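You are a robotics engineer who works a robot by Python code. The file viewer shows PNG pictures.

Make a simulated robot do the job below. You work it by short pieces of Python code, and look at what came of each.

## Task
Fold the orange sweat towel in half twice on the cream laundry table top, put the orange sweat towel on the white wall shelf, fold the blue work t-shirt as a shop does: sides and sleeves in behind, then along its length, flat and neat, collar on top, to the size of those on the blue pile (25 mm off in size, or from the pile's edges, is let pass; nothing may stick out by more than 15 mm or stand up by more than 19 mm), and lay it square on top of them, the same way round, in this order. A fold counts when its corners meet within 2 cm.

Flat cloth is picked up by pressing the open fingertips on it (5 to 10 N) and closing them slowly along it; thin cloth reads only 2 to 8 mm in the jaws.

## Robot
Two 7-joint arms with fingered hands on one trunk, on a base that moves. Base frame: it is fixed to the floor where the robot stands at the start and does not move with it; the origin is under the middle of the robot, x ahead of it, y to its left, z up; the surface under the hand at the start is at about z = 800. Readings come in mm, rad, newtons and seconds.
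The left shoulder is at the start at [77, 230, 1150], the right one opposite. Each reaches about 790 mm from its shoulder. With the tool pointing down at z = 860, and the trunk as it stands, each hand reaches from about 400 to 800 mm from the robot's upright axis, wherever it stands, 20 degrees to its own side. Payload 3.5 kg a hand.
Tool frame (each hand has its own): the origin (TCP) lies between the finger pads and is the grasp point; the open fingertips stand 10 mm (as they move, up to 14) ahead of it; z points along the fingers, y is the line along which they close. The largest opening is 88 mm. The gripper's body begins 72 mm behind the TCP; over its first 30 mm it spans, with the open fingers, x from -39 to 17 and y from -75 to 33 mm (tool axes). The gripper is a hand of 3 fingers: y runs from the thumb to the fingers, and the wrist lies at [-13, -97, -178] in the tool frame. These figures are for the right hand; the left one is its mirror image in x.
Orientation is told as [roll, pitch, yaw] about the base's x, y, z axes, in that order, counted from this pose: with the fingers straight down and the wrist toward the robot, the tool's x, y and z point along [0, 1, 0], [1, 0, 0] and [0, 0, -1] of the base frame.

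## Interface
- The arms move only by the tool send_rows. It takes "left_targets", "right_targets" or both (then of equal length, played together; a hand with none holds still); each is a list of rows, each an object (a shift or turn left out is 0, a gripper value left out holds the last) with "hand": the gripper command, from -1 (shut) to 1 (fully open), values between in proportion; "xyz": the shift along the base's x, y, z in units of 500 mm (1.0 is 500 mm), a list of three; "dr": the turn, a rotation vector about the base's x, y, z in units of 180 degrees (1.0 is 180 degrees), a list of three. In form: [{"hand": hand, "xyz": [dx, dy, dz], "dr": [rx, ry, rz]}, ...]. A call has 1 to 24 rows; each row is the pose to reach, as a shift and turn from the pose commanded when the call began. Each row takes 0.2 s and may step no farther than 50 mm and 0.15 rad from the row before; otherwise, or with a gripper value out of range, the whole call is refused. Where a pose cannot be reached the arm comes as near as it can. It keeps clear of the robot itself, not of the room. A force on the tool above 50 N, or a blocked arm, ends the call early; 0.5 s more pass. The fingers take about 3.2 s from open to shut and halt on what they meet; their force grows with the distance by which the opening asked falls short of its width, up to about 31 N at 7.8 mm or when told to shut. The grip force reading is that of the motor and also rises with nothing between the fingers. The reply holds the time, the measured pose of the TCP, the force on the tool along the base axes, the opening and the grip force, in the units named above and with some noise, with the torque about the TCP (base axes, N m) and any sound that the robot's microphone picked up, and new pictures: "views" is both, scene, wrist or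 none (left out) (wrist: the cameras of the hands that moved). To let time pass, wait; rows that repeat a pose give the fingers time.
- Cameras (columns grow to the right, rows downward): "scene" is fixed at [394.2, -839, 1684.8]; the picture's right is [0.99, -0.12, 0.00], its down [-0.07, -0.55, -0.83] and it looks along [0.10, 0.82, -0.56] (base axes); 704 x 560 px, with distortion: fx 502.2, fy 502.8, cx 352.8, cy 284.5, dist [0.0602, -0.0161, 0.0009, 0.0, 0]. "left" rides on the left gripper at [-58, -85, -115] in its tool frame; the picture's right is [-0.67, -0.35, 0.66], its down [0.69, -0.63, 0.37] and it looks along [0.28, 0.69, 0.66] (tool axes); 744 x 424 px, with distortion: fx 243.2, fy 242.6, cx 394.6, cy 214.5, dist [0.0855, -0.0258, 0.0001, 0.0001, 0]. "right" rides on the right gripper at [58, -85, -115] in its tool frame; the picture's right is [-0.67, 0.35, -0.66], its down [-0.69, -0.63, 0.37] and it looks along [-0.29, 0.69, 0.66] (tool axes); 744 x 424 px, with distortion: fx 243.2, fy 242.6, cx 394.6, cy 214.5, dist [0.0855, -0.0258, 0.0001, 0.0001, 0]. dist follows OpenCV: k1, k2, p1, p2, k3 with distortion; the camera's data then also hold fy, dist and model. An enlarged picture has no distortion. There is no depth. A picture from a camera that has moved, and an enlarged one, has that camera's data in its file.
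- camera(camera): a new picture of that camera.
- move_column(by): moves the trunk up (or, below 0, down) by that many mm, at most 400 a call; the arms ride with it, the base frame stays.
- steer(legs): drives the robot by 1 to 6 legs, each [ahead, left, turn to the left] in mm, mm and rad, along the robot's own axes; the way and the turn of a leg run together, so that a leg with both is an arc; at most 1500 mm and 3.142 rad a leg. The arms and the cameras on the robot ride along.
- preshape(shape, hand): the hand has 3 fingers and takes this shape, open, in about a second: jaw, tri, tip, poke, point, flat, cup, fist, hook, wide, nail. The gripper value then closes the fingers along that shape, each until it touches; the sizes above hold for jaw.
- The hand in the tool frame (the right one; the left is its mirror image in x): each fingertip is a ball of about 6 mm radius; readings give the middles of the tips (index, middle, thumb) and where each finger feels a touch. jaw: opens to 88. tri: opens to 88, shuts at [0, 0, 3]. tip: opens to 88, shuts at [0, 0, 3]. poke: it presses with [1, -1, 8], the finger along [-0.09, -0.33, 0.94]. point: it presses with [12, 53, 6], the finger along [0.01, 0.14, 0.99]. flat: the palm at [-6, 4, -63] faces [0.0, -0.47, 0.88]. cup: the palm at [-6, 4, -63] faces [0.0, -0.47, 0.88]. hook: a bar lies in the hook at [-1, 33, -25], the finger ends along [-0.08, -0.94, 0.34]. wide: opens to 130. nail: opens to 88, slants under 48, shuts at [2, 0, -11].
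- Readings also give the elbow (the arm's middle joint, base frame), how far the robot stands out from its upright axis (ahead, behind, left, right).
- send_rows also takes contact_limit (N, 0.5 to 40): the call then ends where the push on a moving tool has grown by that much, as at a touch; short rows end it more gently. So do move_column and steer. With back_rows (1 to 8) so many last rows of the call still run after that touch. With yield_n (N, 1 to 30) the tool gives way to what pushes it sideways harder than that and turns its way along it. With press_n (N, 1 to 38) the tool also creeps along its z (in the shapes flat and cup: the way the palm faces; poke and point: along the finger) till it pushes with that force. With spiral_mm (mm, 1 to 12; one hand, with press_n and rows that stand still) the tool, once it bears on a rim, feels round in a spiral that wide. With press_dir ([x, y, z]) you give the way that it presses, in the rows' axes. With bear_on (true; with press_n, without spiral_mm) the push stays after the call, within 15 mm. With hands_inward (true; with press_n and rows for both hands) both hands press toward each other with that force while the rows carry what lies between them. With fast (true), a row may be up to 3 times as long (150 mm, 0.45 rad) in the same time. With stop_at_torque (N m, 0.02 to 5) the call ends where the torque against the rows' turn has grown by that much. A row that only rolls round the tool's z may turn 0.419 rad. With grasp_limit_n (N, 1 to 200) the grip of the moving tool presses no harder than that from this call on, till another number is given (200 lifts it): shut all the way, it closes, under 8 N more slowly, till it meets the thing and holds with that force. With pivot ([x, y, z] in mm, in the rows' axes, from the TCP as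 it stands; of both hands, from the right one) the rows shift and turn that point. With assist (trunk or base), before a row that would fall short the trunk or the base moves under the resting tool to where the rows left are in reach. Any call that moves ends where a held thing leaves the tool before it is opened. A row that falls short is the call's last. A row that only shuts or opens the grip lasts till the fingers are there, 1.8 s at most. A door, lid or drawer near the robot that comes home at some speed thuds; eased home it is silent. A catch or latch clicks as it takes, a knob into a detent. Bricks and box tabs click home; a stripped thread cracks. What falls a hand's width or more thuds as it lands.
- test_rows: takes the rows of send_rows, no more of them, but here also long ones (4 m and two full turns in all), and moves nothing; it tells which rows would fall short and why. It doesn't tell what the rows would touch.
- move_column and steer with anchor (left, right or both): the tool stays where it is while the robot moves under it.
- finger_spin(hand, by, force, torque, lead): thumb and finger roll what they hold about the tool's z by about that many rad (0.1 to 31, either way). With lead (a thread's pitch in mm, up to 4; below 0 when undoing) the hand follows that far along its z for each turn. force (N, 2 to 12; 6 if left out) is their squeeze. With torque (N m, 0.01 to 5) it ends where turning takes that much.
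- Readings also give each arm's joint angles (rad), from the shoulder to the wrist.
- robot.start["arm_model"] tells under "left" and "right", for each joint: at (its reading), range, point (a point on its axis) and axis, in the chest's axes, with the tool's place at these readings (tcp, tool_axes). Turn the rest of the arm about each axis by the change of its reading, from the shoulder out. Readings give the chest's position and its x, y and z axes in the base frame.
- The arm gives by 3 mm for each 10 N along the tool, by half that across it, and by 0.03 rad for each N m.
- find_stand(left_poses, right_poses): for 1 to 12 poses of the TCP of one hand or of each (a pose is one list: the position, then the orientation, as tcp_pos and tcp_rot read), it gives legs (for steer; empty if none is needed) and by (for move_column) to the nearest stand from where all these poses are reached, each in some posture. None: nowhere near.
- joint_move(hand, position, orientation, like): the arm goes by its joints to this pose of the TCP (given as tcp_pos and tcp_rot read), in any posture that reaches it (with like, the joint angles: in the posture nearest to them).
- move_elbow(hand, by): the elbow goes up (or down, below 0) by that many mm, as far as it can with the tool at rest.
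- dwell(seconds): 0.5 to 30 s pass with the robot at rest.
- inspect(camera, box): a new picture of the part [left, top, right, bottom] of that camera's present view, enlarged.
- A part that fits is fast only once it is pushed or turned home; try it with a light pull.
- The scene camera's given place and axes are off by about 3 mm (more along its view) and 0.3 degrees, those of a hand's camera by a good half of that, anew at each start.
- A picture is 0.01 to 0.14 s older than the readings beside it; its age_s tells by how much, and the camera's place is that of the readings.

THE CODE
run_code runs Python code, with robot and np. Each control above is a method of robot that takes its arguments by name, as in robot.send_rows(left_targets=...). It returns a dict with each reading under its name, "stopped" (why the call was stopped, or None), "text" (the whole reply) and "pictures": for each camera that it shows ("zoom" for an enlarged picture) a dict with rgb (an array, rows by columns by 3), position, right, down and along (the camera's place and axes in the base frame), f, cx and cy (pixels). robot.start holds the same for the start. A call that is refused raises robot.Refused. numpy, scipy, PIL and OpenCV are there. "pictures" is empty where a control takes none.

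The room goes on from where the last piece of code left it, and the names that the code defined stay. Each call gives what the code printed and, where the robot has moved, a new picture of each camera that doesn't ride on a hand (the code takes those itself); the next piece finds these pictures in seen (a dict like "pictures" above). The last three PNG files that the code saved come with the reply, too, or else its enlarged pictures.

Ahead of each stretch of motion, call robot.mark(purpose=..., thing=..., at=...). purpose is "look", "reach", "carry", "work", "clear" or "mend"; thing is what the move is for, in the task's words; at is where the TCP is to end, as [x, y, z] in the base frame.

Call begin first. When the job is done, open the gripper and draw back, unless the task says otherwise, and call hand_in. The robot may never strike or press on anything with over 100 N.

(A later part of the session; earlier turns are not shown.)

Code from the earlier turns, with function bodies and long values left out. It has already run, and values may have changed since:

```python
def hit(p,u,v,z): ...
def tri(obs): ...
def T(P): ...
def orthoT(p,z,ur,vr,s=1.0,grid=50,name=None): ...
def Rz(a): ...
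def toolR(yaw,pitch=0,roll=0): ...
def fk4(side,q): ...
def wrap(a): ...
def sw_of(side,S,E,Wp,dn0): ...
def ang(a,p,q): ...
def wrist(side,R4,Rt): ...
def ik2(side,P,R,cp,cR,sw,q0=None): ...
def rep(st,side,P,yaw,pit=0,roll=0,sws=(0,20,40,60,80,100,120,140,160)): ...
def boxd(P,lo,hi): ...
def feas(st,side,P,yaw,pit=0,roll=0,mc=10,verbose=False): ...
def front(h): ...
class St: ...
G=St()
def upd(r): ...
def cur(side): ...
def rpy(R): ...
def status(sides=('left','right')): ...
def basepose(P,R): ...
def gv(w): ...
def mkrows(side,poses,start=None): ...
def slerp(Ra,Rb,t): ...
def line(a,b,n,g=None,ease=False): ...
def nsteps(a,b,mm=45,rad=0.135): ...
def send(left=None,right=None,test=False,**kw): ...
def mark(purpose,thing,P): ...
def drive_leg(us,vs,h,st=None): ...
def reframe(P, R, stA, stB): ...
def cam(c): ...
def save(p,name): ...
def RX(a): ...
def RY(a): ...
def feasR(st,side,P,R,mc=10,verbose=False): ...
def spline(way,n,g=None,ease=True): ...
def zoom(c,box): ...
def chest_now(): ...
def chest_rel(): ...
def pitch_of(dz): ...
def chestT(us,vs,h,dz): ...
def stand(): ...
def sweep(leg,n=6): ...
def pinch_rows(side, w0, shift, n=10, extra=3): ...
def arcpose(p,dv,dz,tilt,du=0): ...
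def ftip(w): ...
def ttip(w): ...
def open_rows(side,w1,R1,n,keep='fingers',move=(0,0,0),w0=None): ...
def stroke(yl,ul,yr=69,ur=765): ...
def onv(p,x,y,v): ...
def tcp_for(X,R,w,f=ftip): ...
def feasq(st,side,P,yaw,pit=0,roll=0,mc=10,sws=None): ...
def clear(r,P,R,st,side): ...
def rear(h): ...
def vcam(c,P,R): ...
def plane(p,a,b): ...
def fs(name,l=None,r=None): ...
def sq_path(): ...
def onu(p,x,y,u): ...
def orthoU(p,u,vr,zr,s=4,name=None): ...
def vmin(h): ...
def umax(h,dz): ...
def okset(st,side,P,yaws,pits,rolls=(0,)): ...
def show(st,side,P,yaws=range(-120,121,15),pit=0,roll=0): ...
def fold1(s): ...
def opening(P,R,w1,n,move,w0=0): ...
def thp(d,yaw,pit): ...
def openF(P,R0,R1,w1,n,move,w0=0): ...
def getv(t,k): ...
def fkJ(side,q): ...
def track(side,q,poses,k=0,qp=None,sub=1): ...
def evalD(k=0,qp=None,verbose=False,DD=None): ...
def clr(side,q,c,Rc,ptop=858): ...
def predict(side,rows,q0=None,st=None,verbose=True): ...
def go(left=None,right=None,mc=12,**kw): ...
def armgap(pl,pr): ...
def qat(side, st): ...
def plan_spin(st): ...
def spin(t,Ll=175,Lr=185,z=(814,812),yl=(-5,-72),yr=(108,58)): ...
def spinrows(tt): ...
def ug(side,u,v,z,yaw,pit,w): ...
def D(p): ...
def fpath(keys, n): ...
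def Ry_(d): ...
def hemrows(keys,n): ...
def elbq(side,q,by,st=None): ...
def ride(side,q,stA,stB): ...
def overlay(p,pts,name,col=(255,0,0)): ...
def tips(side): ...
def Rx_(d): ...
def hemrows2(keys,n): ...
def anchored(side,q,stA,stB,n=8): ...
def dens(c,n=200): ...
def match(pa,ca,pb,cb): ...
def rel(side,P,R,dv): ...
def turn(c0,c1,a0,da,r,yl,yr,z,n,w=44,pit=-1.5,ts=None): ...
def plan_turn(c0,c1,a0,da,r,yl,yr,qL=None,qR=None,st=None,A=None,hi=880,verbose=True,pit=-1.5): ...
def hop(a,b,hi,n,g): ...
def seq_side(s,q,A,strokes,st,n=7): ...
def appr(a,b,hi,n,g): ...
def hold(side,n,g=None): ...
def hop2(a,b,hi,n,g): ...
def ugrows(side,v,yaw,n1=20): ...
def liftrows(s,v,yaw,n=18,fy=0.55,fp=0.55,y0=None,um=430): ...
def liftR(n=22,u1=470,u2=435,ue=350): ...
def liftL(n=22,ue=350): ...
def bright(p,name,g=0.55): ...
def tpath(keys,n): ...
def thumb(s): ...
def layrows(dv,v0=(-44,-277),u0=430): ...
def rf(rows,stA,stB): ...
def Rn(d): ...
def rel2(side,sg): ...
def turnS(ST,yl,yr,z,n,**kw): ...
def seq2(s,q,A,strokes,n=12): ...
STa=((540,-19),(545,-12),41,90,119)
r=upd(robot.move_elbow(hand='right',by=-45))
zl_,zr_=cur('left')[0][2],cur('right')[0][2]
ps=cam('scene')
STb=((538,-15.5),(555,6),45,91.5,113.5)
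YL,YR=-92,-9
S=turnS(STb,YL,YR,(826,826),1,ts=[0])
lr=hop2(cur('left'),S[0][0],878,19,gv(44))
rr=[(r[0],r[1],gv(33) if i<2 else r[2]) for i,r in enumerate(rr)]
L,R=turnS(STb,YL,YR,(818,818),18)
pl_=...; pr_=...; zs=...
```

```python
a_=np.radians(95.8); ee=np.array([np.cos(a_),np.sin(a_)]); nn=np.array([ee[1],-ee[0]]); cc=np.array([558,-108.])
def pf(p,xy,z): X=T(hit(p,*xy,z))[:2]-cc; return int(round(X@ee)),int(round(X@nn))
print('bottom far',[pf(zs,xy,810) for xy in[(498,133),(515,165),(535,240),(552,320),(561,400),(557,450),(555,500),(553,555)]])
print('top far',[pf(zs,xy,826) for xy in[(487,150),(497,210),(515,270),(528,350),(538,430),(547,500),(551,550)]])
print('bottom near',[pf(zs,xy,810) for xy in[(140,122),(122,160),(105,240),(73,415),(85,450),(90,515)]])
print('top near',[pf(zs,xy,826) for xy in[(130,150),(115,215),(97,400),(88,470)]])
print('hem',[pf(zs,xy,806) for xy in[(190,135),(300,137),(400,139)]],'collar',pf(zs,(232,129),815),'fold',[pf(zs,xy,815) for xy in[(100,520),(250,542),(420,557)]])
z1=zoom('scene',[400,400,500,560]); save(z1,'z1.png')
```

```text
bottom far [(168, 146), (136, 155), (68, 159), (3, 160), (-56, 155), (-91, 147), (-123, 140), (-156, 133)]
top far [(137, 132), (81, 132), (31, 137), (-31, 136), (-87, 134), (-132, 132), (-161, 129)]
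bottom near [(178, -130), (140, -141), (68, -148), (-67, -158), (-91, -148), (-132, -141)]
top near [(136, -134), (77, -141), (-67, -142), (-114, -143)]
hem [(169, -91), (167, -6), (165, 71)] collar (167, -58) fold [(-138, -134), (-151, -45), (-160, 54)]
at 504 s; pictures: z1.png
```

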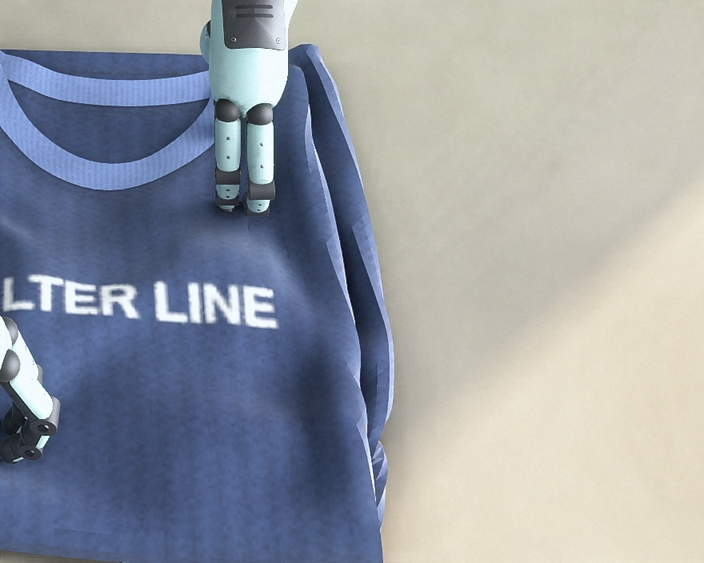

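```python
mark('work','blue work t-shirt',L[-1][0])
go(left=hold('left',5),right=hold('right',5),press_n=8,press_dir=[0,0,-1])
zl_,zr_=cur('left')[0][2],cur('right')[0][2]
L,R=turnS(STb,YL,YR,(zl_,zr_),18)
go(left=hold('left',2)+L,right=hold('right',2)+R,mc=14,press_n=8.5,press_dir=[0,0,-1])
zs=zoom('scene',[270,370,510,560]); save(zs,'zs.png')
pl_=cam('left'); save(pl_,'l.png')
ps=cam('scene'); orthoT(ps,812,(340,800),(-300,120),1.4,name='o.png')
```

```text
pred left {'table': 114, 'pile': 592, 'shelf': 167, 'wall': 330, 'jm': 0.75} j 4 E [ 357.  139. 1008.] q [ 1.25  0.38 -0.62  0.78  1.97 -1.61 -0.75] step 0.01
 pred right {'table': 125, 'pile': 127, 'shelf': 515, 'wall': 706, 'jm': 0.35} j 4 E [ 413. -504. 1028.] q [ 1.21  0.81 -1.31  2.16  1.18 -2.02  2.42] step 0.0
every row is in reach
t 505.4 stopped None stand [  31.  -172.1    7.3   -2. ]
  left [636.  -30.  818.4] rpy [  0.3  -2.3 -84.2] F [1.7 0.2 6.5] w 43.8 gf 0.1 el [ 355.  139. 1006.] q [ 1.24  0.38 -0.62  0.78  1.96 -1.59 -0.76]
  right [ 497.5 -209.   819.7] rpy [-0.3 -1.5 -1.6] F [ 2.6 -2.   5.9] w 43.8 gf 0.0 el [ 411. -503. 1027.] q [ 1.2   0.8  -1.31  2.15  1.17 -2.01  2.42]
 pred left {'table': 43, 'pile': 535, 'shelf': 152, 'wall': 211, 'jm': 0.43} j 4 E [243. 202. 898.] q [ 0.74  0.51 -0.76  2.08  0.92 -2.09  1.75] step 0.19
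 pred right {'table': 122, 'pile': 124, 'shelf': 517, 'wall': 706, 'jm': 0.36} j 4 E [ 440. -409. 1051.] q [ 1.4   0.53 -1.17  0.77  2.33 -1.24 -0.81] step 0.29
every row is in reach
t 510.0 stopped None stand [  31.  -172.1    7.3   -2. ]
  left [488.9 -27.9 816.1] rpy [-0.1 -1.8  6.4] F [4.3 1.7 8.2] w 43.8 gf 0.1 el [235. 196. 889.] q [ 0.7   0.48 -0.73  2.08  0.87 -2.07  1.7 ]
  right [ 672.4 -163.2  817.7] rpy [ 0.3 -1.8 89.3] F [-1.5 -3.8  9.6] w 33.0 gf 0.6 el [ 438. -407. 1046.] q [ 1.38  0.52 -1.12  0.76  2.3  -1.25 -0.8 ]
at 510 s; pictures: scene, zs.png, l.png, o.png
```

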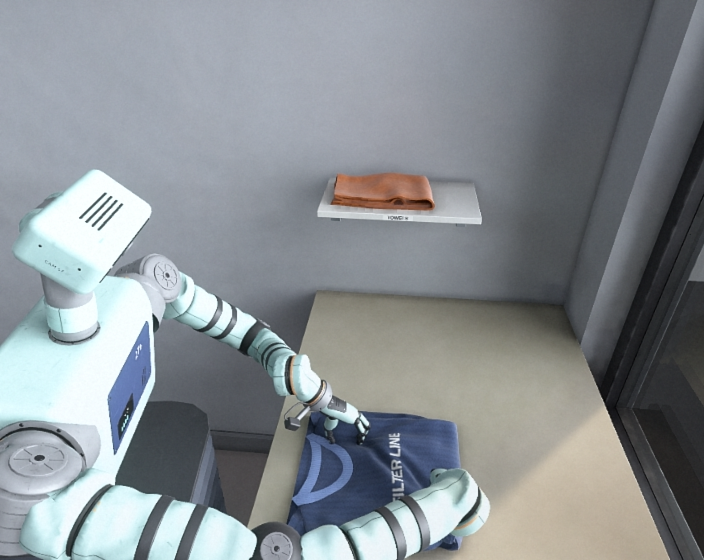

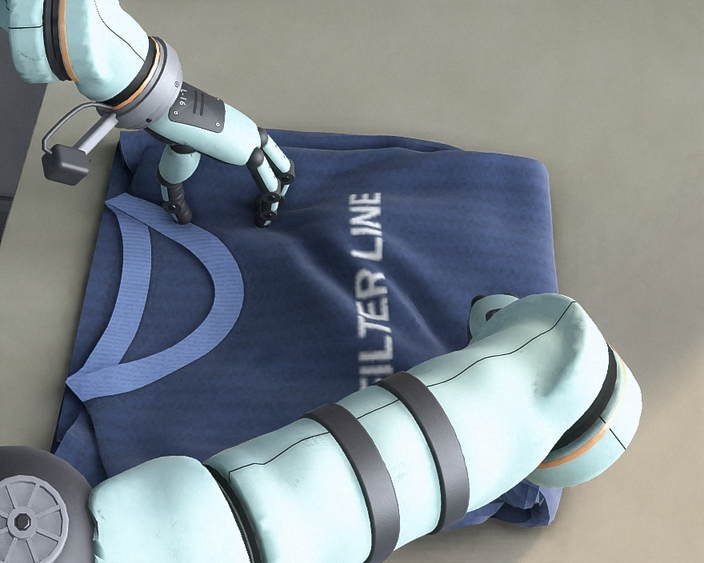

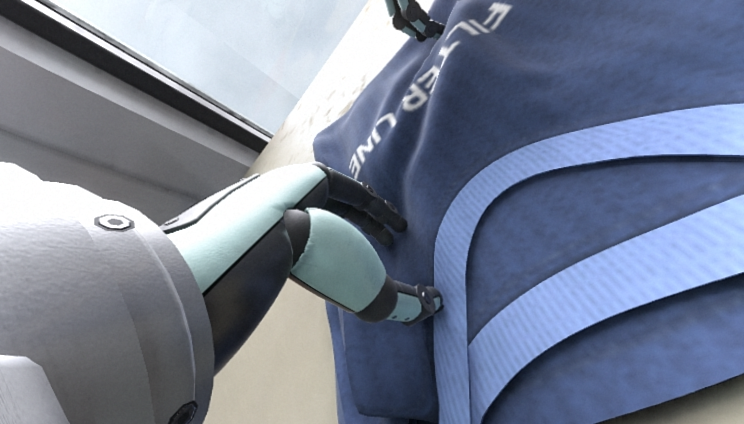

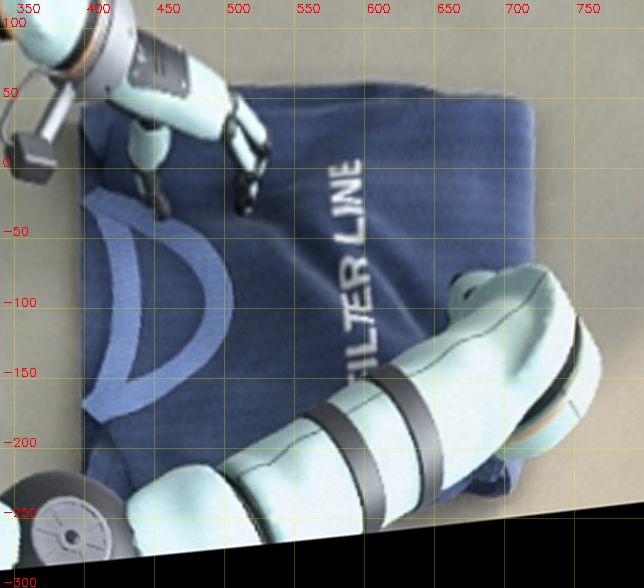

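```python
s0=stand()
for st in[(42,-78,0,-2),(30,-78,0,-2),(36,-70,2,-2)]:
    print(st)
    for s in('left','right'):
        q=anchored(s,G.last[s+'_joint angles'],s0,st); c,Rc=chestT(*st); x=clr(s,q,c,Rc); print(' ',s,np.round(q,2),{k:(np.round(v) if k!='jm' else round(v,2)) for k,v in x.items() if k in('table','pile','shelf','jm','E')})
```

```text
(42, -78, 0, -2)
  left [ 0.67  0.29 -0.76  2.07  0.83 -2.34  1.91] {'table': np.float64(-8.0), 'pile': np.float64(533.0), 'shelf': np.float64(215.0), 'jm': np.float64(0.45), 'E': array([281., 205., 862.])}
  right [ 1.38  0.51 -1.09  0.69  2.37 -1.39 -0.91] {'table': np.float64(117.0), 'pile': np.float64(231.0), 'shelf': np.float64(568.0), 'jm': np.float64(0.49), 'E': array([ 416., -362., 1043.])}
(30, -78, 0, -2)
  left [ 0.7   0.3  -0.75  2.03  0.83 -2.3   1.89] {'table': np.float64(-2.0), 'pile': np.float64(533.0), 'shelf': np.float64(218.0), 'jm': np.float64(0.48), 'E': array([277., 206., 868.])}
  right [ 1.42  0.42 -1.07  0.49  2.4  -1.46 -0.99] {'table': np.float64(117.0), 'pile': np.float64(257.0), 'shelf': np.float64(568.0), 'jm': np.float64(0.46), 'E': array([ 409., -334., 1047.])}
(36, -70, 2, -2)
  left [ 0.72  0.25 -0.79  2.    0.81 -2.3   1.89] {'table': np.float64(-2.0), 'pile': np.float64(533.0), 'shelf': np.float64(215.0), 'jm': np.float64(0.51), 'E': array([278., 206., 868.])}
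  right [ 1.36  0.58 -1.08  0.73  2.38 -1.39 -0.91] {'table': np.float64(117.0), 'pile': np.float64(231.0), 'shelf': np.float64(568.0), 'jm': np.float64(0.49), 'E': array([ 416., -362., 1042.])}
at 510 s; pictures: none, as the robot has not moved
```

```python
PL,RL=cur('left'); PR,RR=cur('right'); m=0.5*(PL+PR); m[2]=0
def rot_rows(P,R,d,n): 
    out=[]
    for i in range(1,n+1):
        t=i/n; t=0.5*t+0.5*(3*t*t-2*t**3); Q=Rz(np.radians(d*t)); out.append((m+Q@(P-m)+np.array([-4*t,0,0]),Q@R))
    return out
mark('work','blue work t-shirt',rot_rows(PL,RL,7.5,4)[-1][0])
if go(left=rot_rows(PL,RL,7.5,4),right=rot_rows(PR,RR,7.5,4),mc=14,press_n=8,press_dir=[0,0,-1]):
    ps=cam('scene'); orthoT(ps,808,(340,800),(-300,120),1.4,name='o.png')
    zs=zoom('scene',[270,370,510,560]); save(zs,'zs.png')
```

```text
pred left {'table': 35, 'pile': 513, 'shelf': 255, 'wall': 280, 'jm': 0.43} j 4 E [229. 164. 872.] q [ 0.67  0.37 -0.73  2.08  0.85 -2.28  1.87] step 0.06
 pred right {'table': 120, 'pile': 204, 'shelf': 548, 'wall': 738, 'jm': 0.37} j 4 E [ 436. -349. 1053.] q [ 1.46  0.34 -1.07  0.4   2.4  -1.46 -0.99] step 0.11
every row is in reach
t 511.5 stopped None stand [  31.  -172.1    7.3   -2. ]
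  left [477.5 -40.7 815.9] rpy [-0.1 -1.7 14. ] F [3.8 2.3 7.5] w 44.1 gf 0.0 el [228. 163. 870.] q [ 0.66  0.36 -0.72  2.08  0.84 -2.28  1.86]
  right [ 677.9 -150.5  817.7] rpy [ 0.1 -1.5 97.2] F [-0.6 -3.6  9.6] w 33.0 gf 0.7 el [ 437. -345. 1054.] q [ 1.46  0.33 -1.05  0.37  2.39 -1.47 -1.01]
at 512 s; pictures: scene, o.png, zs.png
```

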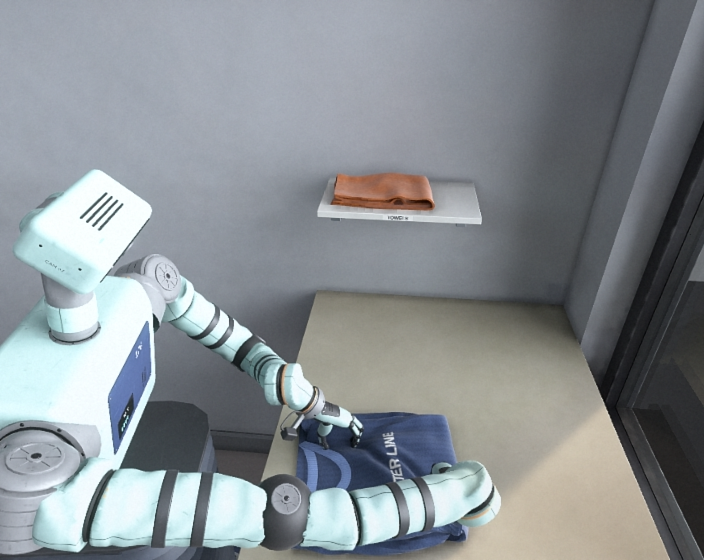

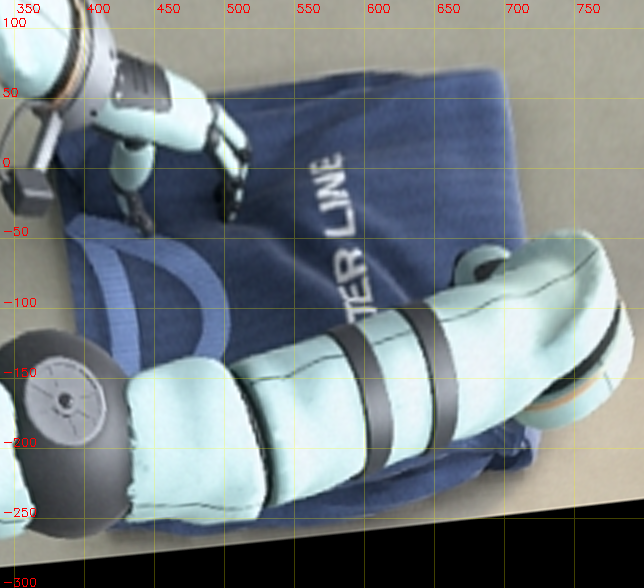

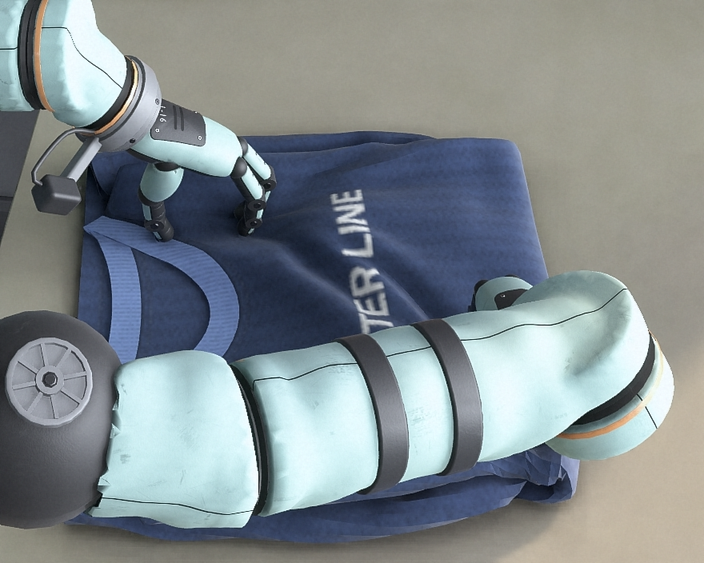

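```python
l1_=drive_leg(24,-78,2); l2_=drive_leg(-98,-77,0,(24,-78,2,-2)); print(l1_,l2_)
mark('carry','blue work t-shirt',(362,-4,816))
r=upd(robot.steer(legs=[l1_,l2_])); print(r['stopped']); status(('left','right'))
zs=zoom('scene',[200,360,460,560]); save(zs,'zs.png')
ps=cam('scene'); orthoT(ps,812,(220,680),(-280,130),1.5,name='o.png')
pl_=cam('left'); save(pl_,'l.png')
```

```text
[0.6135126020119888, 94.42698428456251, -0.09198621771937625] [-121.97015868083263, 3.129200146231166, -0.03490658503988659]
None
t 514.2 stopped None stand [-97.7 -78.1   0.1  -2. ]
  left [360.3  -4.8 815.8] rpy [-0.1 -1.6  6.8] F [1.  1.7 6.7] w 43.2 gf 0.1 el [139. 228. 870.] q [ 0.66  0.36 -0.72  2.08  0.84 -2.28  1.86]
  right [ 545.6 -137.8  817.4] rpy [ 0.1 -1.6 90. ] F [ 0.3 -3.6  6.7] w 32.4 gf 0.4 el [ 282. -299. 1054.] q [ 1.46  0.33 -1.05  0.37  2.39 -1.47 -1.01]
at 515 s; pictures: scene, zs.png, o.png, l.png
```

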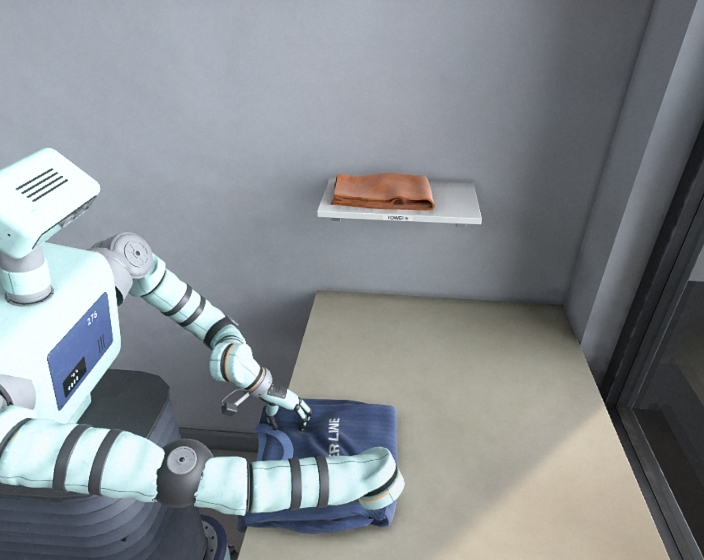

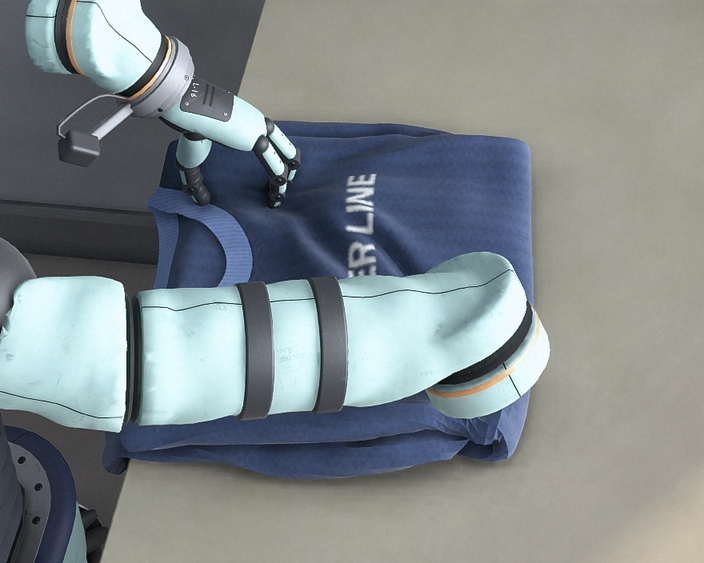

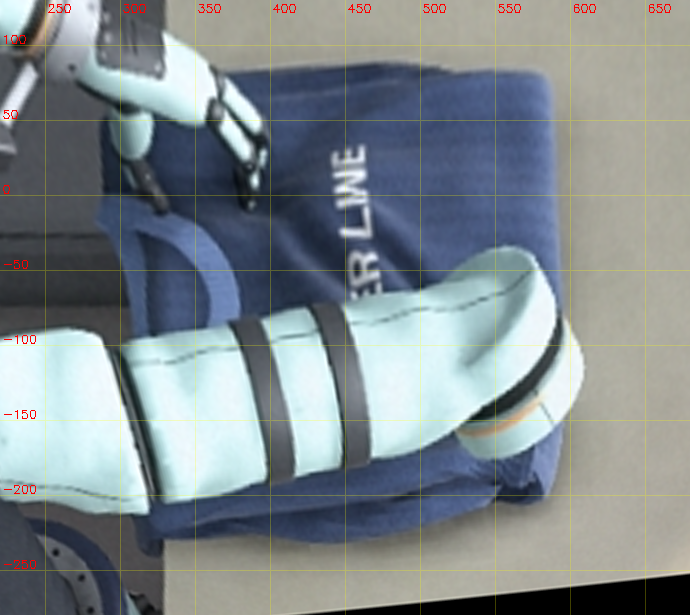

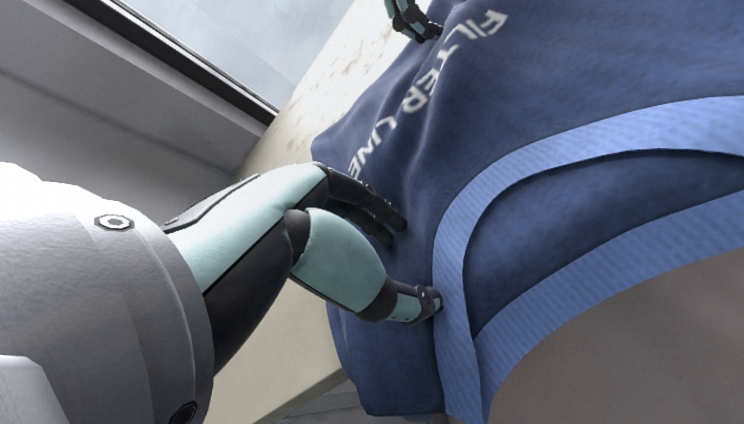

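```python
s0=stand()
def liftR(n=24,ue=270,ze=850,v=-200):
    a=cur('right'); R1=toolR(25,-66)
    way=[a,(a[0]+np.array([-8,0,40]),slerp(a[1],toolR(28,-5),0.1)),(np.array([430,-180,885.]),toolR(28,-12)),(np.array([375,v,892.]),toolR(26,-45)),(np.array([ue+22,v,890.]),toolR(25,-63)),(np.array([ue,v,ze]),R1)]
    rows=spline(way,n,gv(50)); return [(r[0],r[1],gv(33) if i<2 else r[2]) for i,r in enumerate(rows)]
def liftL(n=24,ue=270,ze=850,v=62):
    a=cur('left'); R1=toolR(-28,-66)
    way=[a,(a[0]+np.array([6,3,40]),slerp(a[1],R1,0.06)),(np.array([372,v-20,890.]),toolR(-22,-40)),(np.array([ue+22,v,890.]),toolR(-28,-63)),(np.array([ue,v,ze]),R1)]
    rows=spline(way,n,gv(50)); return [(r[0],r[1],gv(44) if i<3 else r[2]) for i,r in enumerate(rows)]
rr=liftR(); lr=liftL()
a=predict('left',lr); b=predict('right',rr); print(min(c['E'][0] for c in b['cs'])); send(left=lr,right=rr,test=True)
```

```text
pred left {'table': 112, 'pile': 586, 'shelf': 241, 'wall': 63, 'jm': 0.12} j 4 E [-59. 394. 921.] q [-0.03  0.94 -0.82  2.24 -1.62 -0.79  2.45] step 0.21
 pred right {'table': 127, 'pile': 212, 'shelf': 530, 'wall': 728, 'jm': 0.1} j 4 E [   5. -555.  930.] q [ 0.22  1.01 -1.14  2.26 -1.32 -1.14  2.35] step 0.31
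5.0681576961253825
every row is in reach
at 515 s; pictures: scene
```

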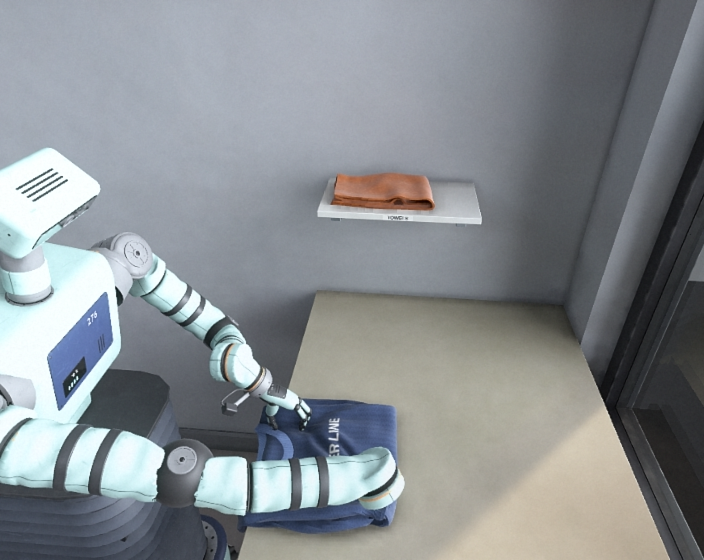

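```python
mark('reach','blue work t-shirt',(310,42,812))
go(left=lr,right=rr,mc=14)
zs=zoom('scene',[200,370,440,560]); save(zs,'zs.png')
zl=zoom('left',[400,130,744,424]); bright(zl,'zl.png',0.7)
zr=zoom('right',[30,110,400,424]); bright(zr,'zr.png',0.7)
```

```text
pred left {'table': 112, 'pile': 586, 'shelf': 241, 'wall': 63, 'jm': 0.12} j 4 E [-59. 394. 921.] q [-0.03  0.94 -0.82  2.24 -1.62 -0.79  2.45] step 0.21
 pred right {'table': 127, 'pile': 212, 'shelf': 530, 'wall': 728, 'jm': 0.1} j 4 E [   5. -555.  930.] q [ 0.22  1.01 -1.14  2.26 -1.32 -1.14  2.35] step 0.31
every row is in reach
t 520.4 stopped None stand [-97.6 -78.1   0.1  -2. ]
  left [270.1  61.7 849. ] rpy [  0.5 -66.  -28.5] F [2.2 1.2 1.3] w 49.5 gf 0.0 el [-53. 396. 922.] q [-0.01  0.95 -0.84  2.23 -1.61 -0.81  2.45]
  right [ 269.  -199.8  850.4] rpy [  0.1 -66.   25.1] F [ 1.5 -3.3 -0.5] w 49.2 gf 0.1 el [  -9. -551.  924.] q [ 0.16  0.98 -1.07  2.26 -1.38 -1.06  2.34]
at 520 s; pictures: scene, zs.png, zl.png, zr.png
```

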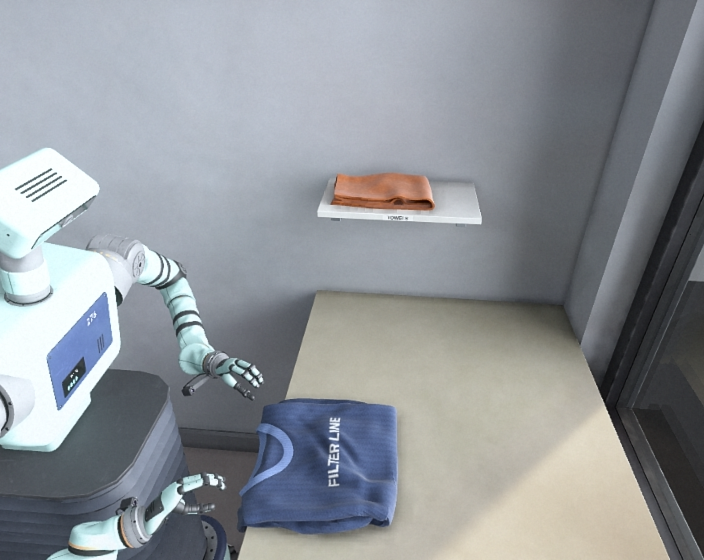

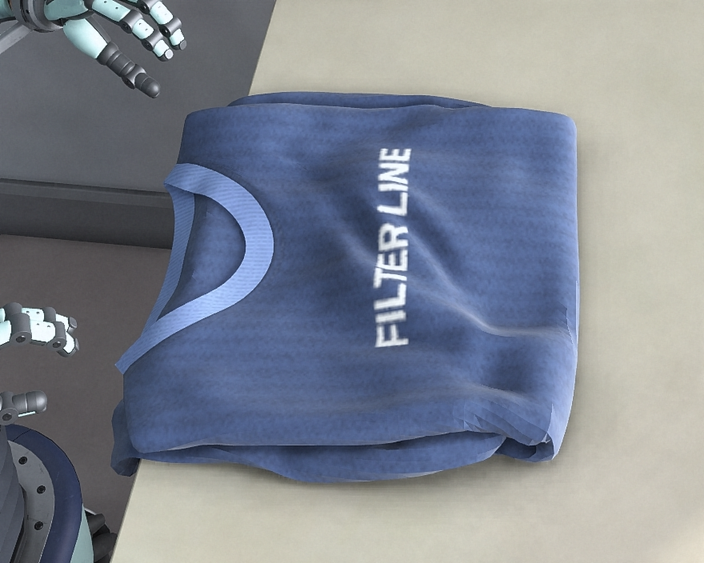

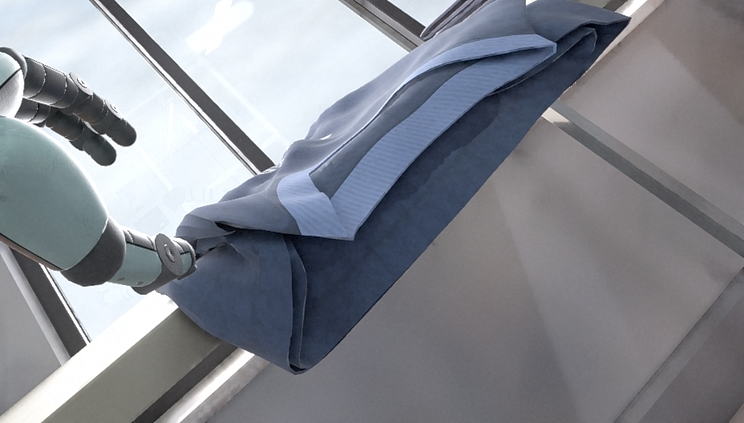

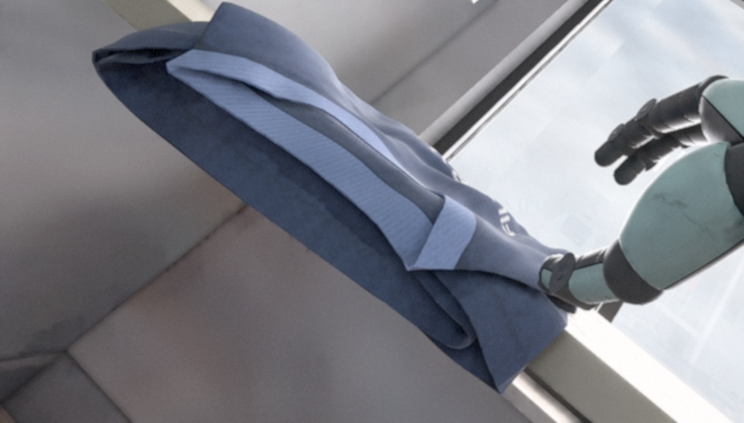

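```python
for nm,o in[('L sh corner',[(zr,224,2),(zs,188,113)]),('L sh corner low',[(zr,195,46),(zs,181,150)]),('L junc',[(zr,192,49),(zl,301,234),(zs,178,165)]),('L tip',[(zr,167,66),(zl,353,240),(zs,165,183)]),('R tip',[(zr,410,269),(zl,556,46),(zs,116,367)]),('R junc',[(zr,454,269),(zl,537,34),(zs,122,374)]),('L hem',[(zr,93,55),(zl,297,374)]),('R hem',[(zr,502,392),(zl,630,17)]),('R sh corner',[(zr,545,287),(zs,135,452)])]:
    X,e_=tri(o); print(nm,np.round(T(X)),e_)
for xy in[(178,232),(215,222),(260,228)]: print('L edge',xy,[np.round(onu(zl,*xy,u)) for u in(295,305)])
ps=cam('scene'); orthoT(ps,822,(240,660),(-270,120),1.6,name='o.png')
z1=zoom('scene',[320,470,410,545]); save(z1,'z1.png')
z2=zoom('scene',[215,480,285,545]); overlay(z2,tips('right'),'z2.png')
```

```text
L sh corner [293.  41. 820.] [2.3, 2.3]
L sh corner low [291.  24. 796.] [4.1, 4.1]
L junc [288.  15. 793.] [1.6, 1.4, 0.2]
L tip [280.   4. 782.] [1.4, 0.6, 1.6]
R tip [ 287. -150.  783.] [1.3, 1.7, 0.6]
R junc [ 296. -162.  792.] [1.2, 0.9, 0.8]
L hem [295.  53. 759.] [1.2, 1.2]
R hem [ 302. -214.  767.] [1.4, 1.4]
R sh corner [ 321. -210.  803.] [9.6, 9.6]
L edge (178, 232) [array([295.,  56., 828.]), array([305.,  55., 828.])]
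L edge (215, 222) [array([295.,  40., 821.]), array([305.,  37., 821.])]
L edge (260, 228) [array([295.,  25., 807.]), array([305.,  22., 806.])]
at 520 s; pictures: o.png, z1.png, z2.png
```

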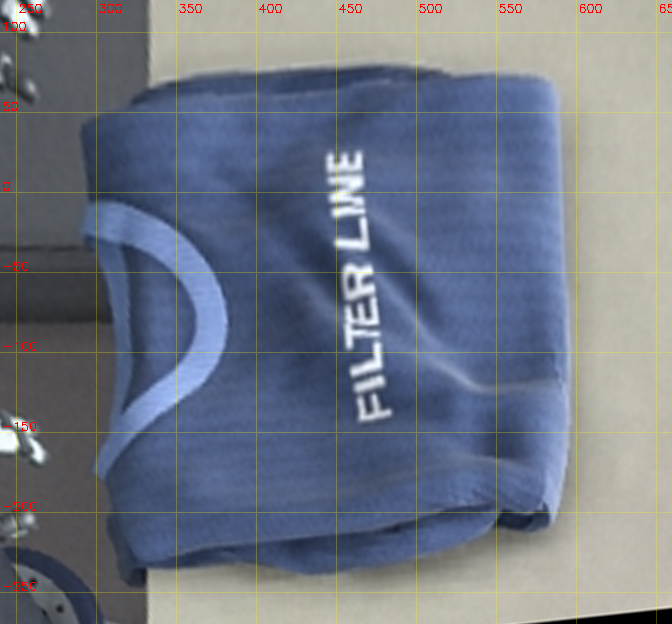

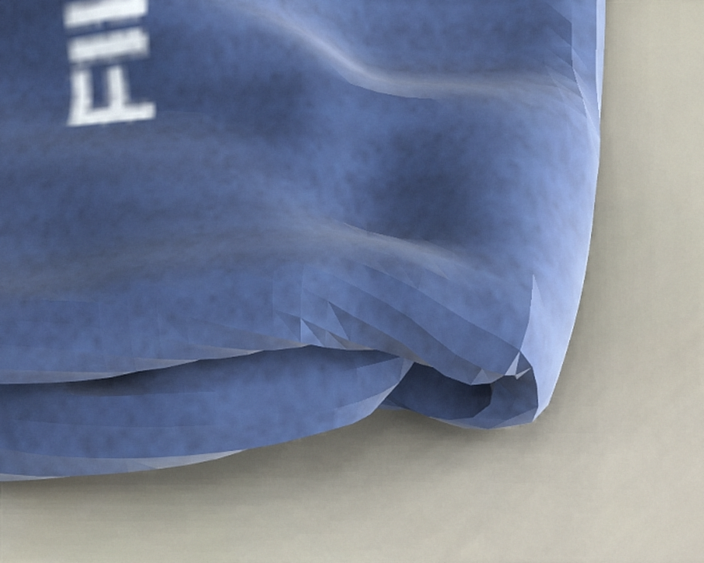

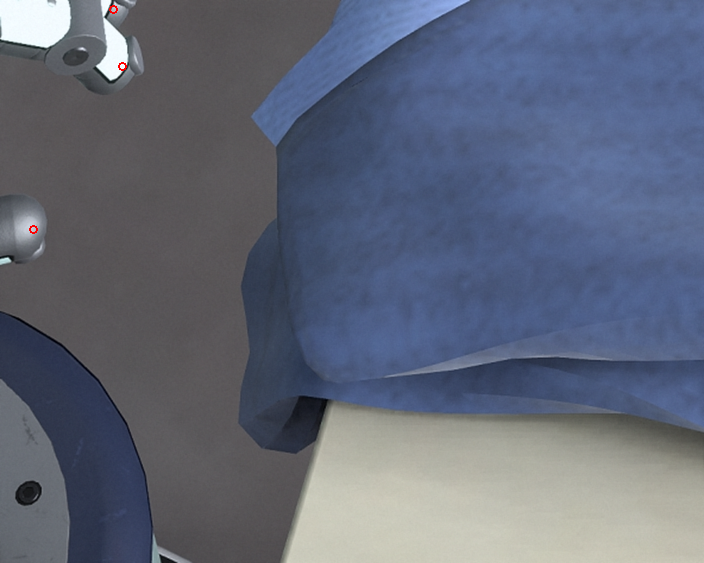

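```python
kl=[(0,thumb('left'),-28,-66,50),(1,(276,43,793),-28,-70,46)]
kr=[(0,thumb('right'),25,-66,50),(1,(281,-200,790),25,-70,46)]
def tline(keys,n):
    a,b=[(tcp_for(k[1],toolR(k[2],k[3]),k[4],ttip),toolR(k[2],k[3])) for k in keys]; return line(a,b,n,gv(keys[1][4]),True)
go(left=tline(kl,4),right=tline(kr,4),mc=14)
zl=zoom('left',[370,170,560,370]); bright(zl,'zl.png',0.6)
zr=zoom('right',[230,180,420,380]); bright(zr,'zr.png',0.6)
zl3=zoom('left',[560,30,720,190]); bright(zl3,'zl3.png',0.6)
```

```text
pred left {'table': 167, 'pile': 744, 'shelf': 375, 'wall': 79, 'jm': 0.31} j 4 E [-39. 369. 892.] q [ 0.07  0.83 -0.92  2.06 -1.74 -0.89  2.58] step 0.05
 pred right {'table': 167, 'pile': 294, 'shelf': 702, 'wall': 781, 'jm': 0.3} j 4 E [   0. -533.  904.] q [ 0.2   0.89 -1.09  2.05 -1.52 -1.12  2.54] step 0.06
every row is in reach
t 522.3 stopped None stand [-97.6 -78.1   0.1  -2. ]
  left [284.7  39.2 821.4] rpy [ -0.4 -70.1 -27.6] F [ 1.7 -0.   1.5] w 45.3 gf 0.0 el [-36. 369. 892.] q [ 0.08  0.83 -0.92  2.05 -1.74 -0.9   2.59]
  right [ 288.3 -197.2  817.8] rpy [ -0.3 -69.9  25. ] F [-1.  -0.9 -0.2] w 45.6 gf 0.1 el [   3. -533.  905.] q [ 0.21  0.89 -1.1   2.05 -1.5  -1.14  2.53]
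at 522 s; pictures: scene, zl.png, zr.png, zl3.png
```

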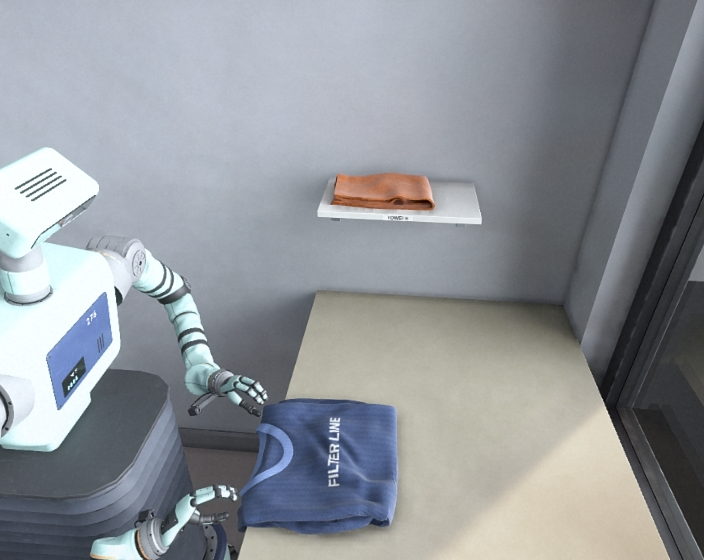

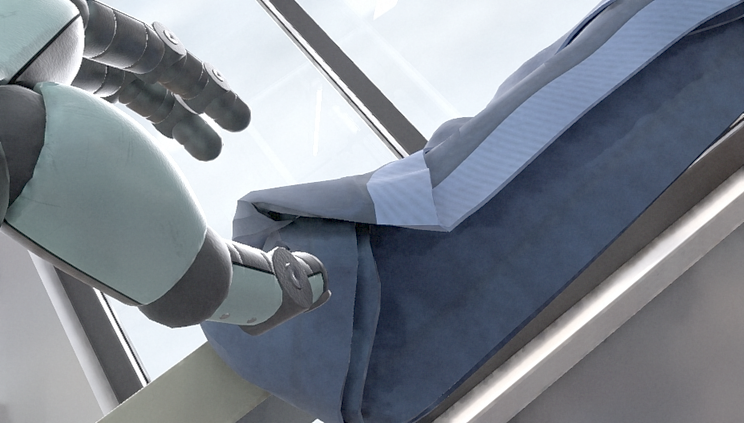

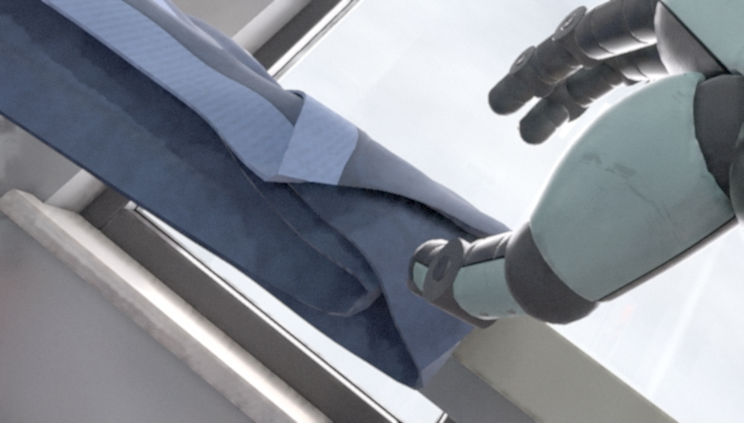

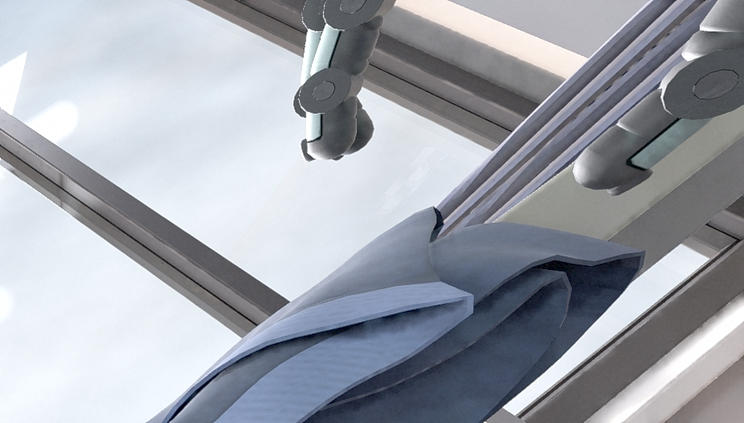

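```python
kl=[(0,thumb('left'),-28,-70,46),(0.3,(301,35,796),-28,-70,46),(0.55,(309,34,808),-28,-70,42),(0.75,(312,33,817),-28,-70,28),(1,(313,33,822),-28,-70,4)]
kr=[(0,thumb('right'),25,-70,46),(0.28,(312,-186,786),25,-70,50),(0.48,(313,-186,801),25,-70,48),(0.62,(318,-186,813),25,-70,40),(0.8,(326,-186,820),25,-70,24),(1,(328,-186,823),25,-70,4)]
lr=tpath(kl,20); rr=tpath(kr,20)
go(left=lr[:13],right=rr[:13],mc=14)
zl=zoom('left',[370,170,560,370]); bright(zl,'zl.png',0.6)
zr=zoom('right',[230,180,420,380]); bright(zr,'zr.png',0.6)
zl3=zoom('left',[560,30,720,190]); bright(zl3,'zl3.png',0.6)
```

```text
pred left {'table': 134, 'pile': 726, 'shelf': 368, 'wall': 103, 'jm': 0.42} j 7 E [-17. 360. 886.] q [ 0.14  0.79 -0.88  2.04 -1.67 -0.81  2.51] step 0.01
 pred right {'table': 130, 'pile': 271, 'shelf': 682, 'wall': 766, 'jm': 0.46} j 4 E [  28. -525.  902.] q [ 0.29  0.86 -1.06  2.05 -1.41 -1.05  2.44] step 0.02
every row is in reach
t 525.3 stopped None stand [-97.6 -78.1   0.1  -2. ]
  left [316.4  30.3 836.3] rpy [ -0.4 -70.1 -27.6] F [ 0.7 -0.8  0.3] w 36.3 gf 0.1 el [-17. 361. 886.] q [ 0.14  0.79 -0.88  2.04 -1.67 -0.81  2.51]
  right [ 325.7 -182.6  839.4] rpy [ -0.2 -69.9  25. ] F [ 0.1 -1.2 -0.5] w 37.8 gf 0.1 el [  26. -522.  900.] q [ 0.29  0.86 -1.05  2.06 -1.41 -1.04  2.43]
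at 526 s; pictures: scene, zl.png, zr.png, zl3.png
```

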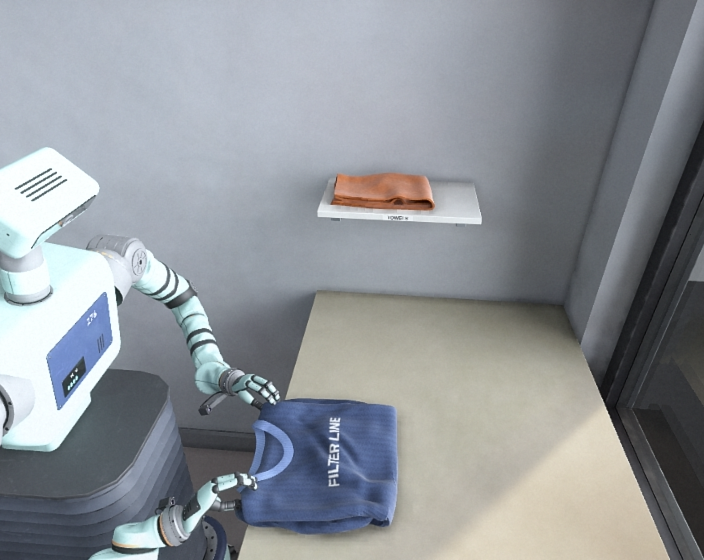

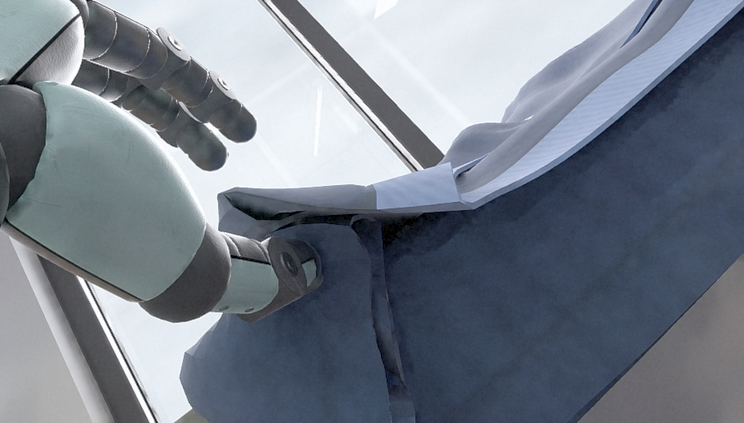

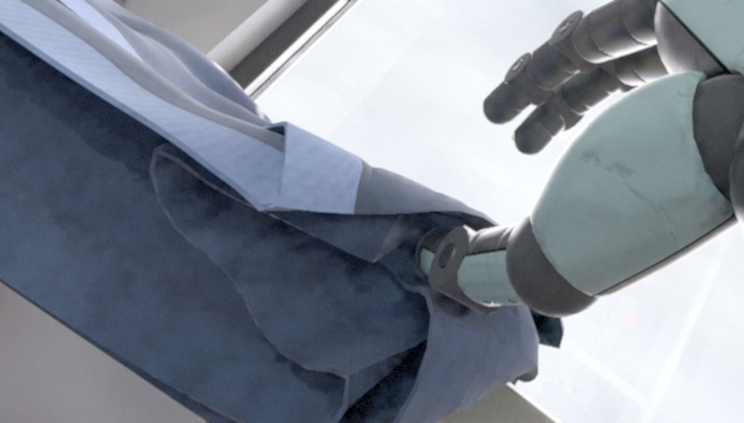

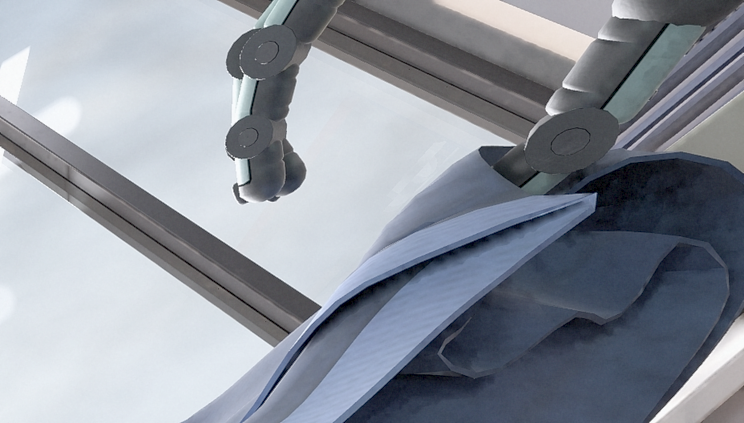

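```python
kl=[(0,thumb('left'),-28,-70,36),(0.55,(306,34,828),-28,-70,30),(1,(309,33,838),-28,-70,20)]
kr=[(0,thumb('right'),25,-70,38),(0.55,(317,-186,829),25,-70,30),(1,(323,-186,839),25,-70,20)]
go(left=tpath(kl,6),right=tpath(kr,6),mc=14)
zl=zoom('left',[370,170,560,370]); bright(zl,'zl.png',0.6)
zr=zoom('right',[230,180,420,380]); bright(zr,'zr.png',0.6)
zl3=zoom('left',[560,30,720,190]); bright(zl3,'zl3.png',0.6)
```

```text
pred left {'table': 137, 'pile': 728, 'shelf': 369, 'wall': 104, 'jm': 0.4} j 4 E [-22. 366. 890.] q [ 0.12  0.81 -0.85  2.12 -1.62 -0.77  2.44] step 0.02
 pred right {'table': 129, 'pile': 270, 'shelf': 675, 'wall': 767, 'jm': 0.4} j 4 E [  27. -529.  906.] q [ 0.29  0.88 -1.03  2.11 -1.37 -1.02  2.39] step 0.02
every row is in reach
t 527.3 stopped None stand [-97.6 -78.1   0.1  -2. ]
  left [312.4  31.9 854. ] rpy [  0.6 -69.7 -28.6] F [ 0.6  0.1 -0.1] w 22.2 gf 1.9 el [-21. 367. 890.] q [ 0.12  0.81 -0.85  2.12 -1.62 -0.77  2.43]
  right [ 326.  -185.   854.2] rpy [ -0.2 -69.9  25.4] F [ 0.8 -2.4 -1.7] w 22.8 gf 6.2 el [  27. -530.  907.] q [ 0.29  0.89 -1.03  2.11 -1.38 -1.02  2.4 ]
at 528 s; pictures: scene, zl.png, zr.png, zl3.png
```

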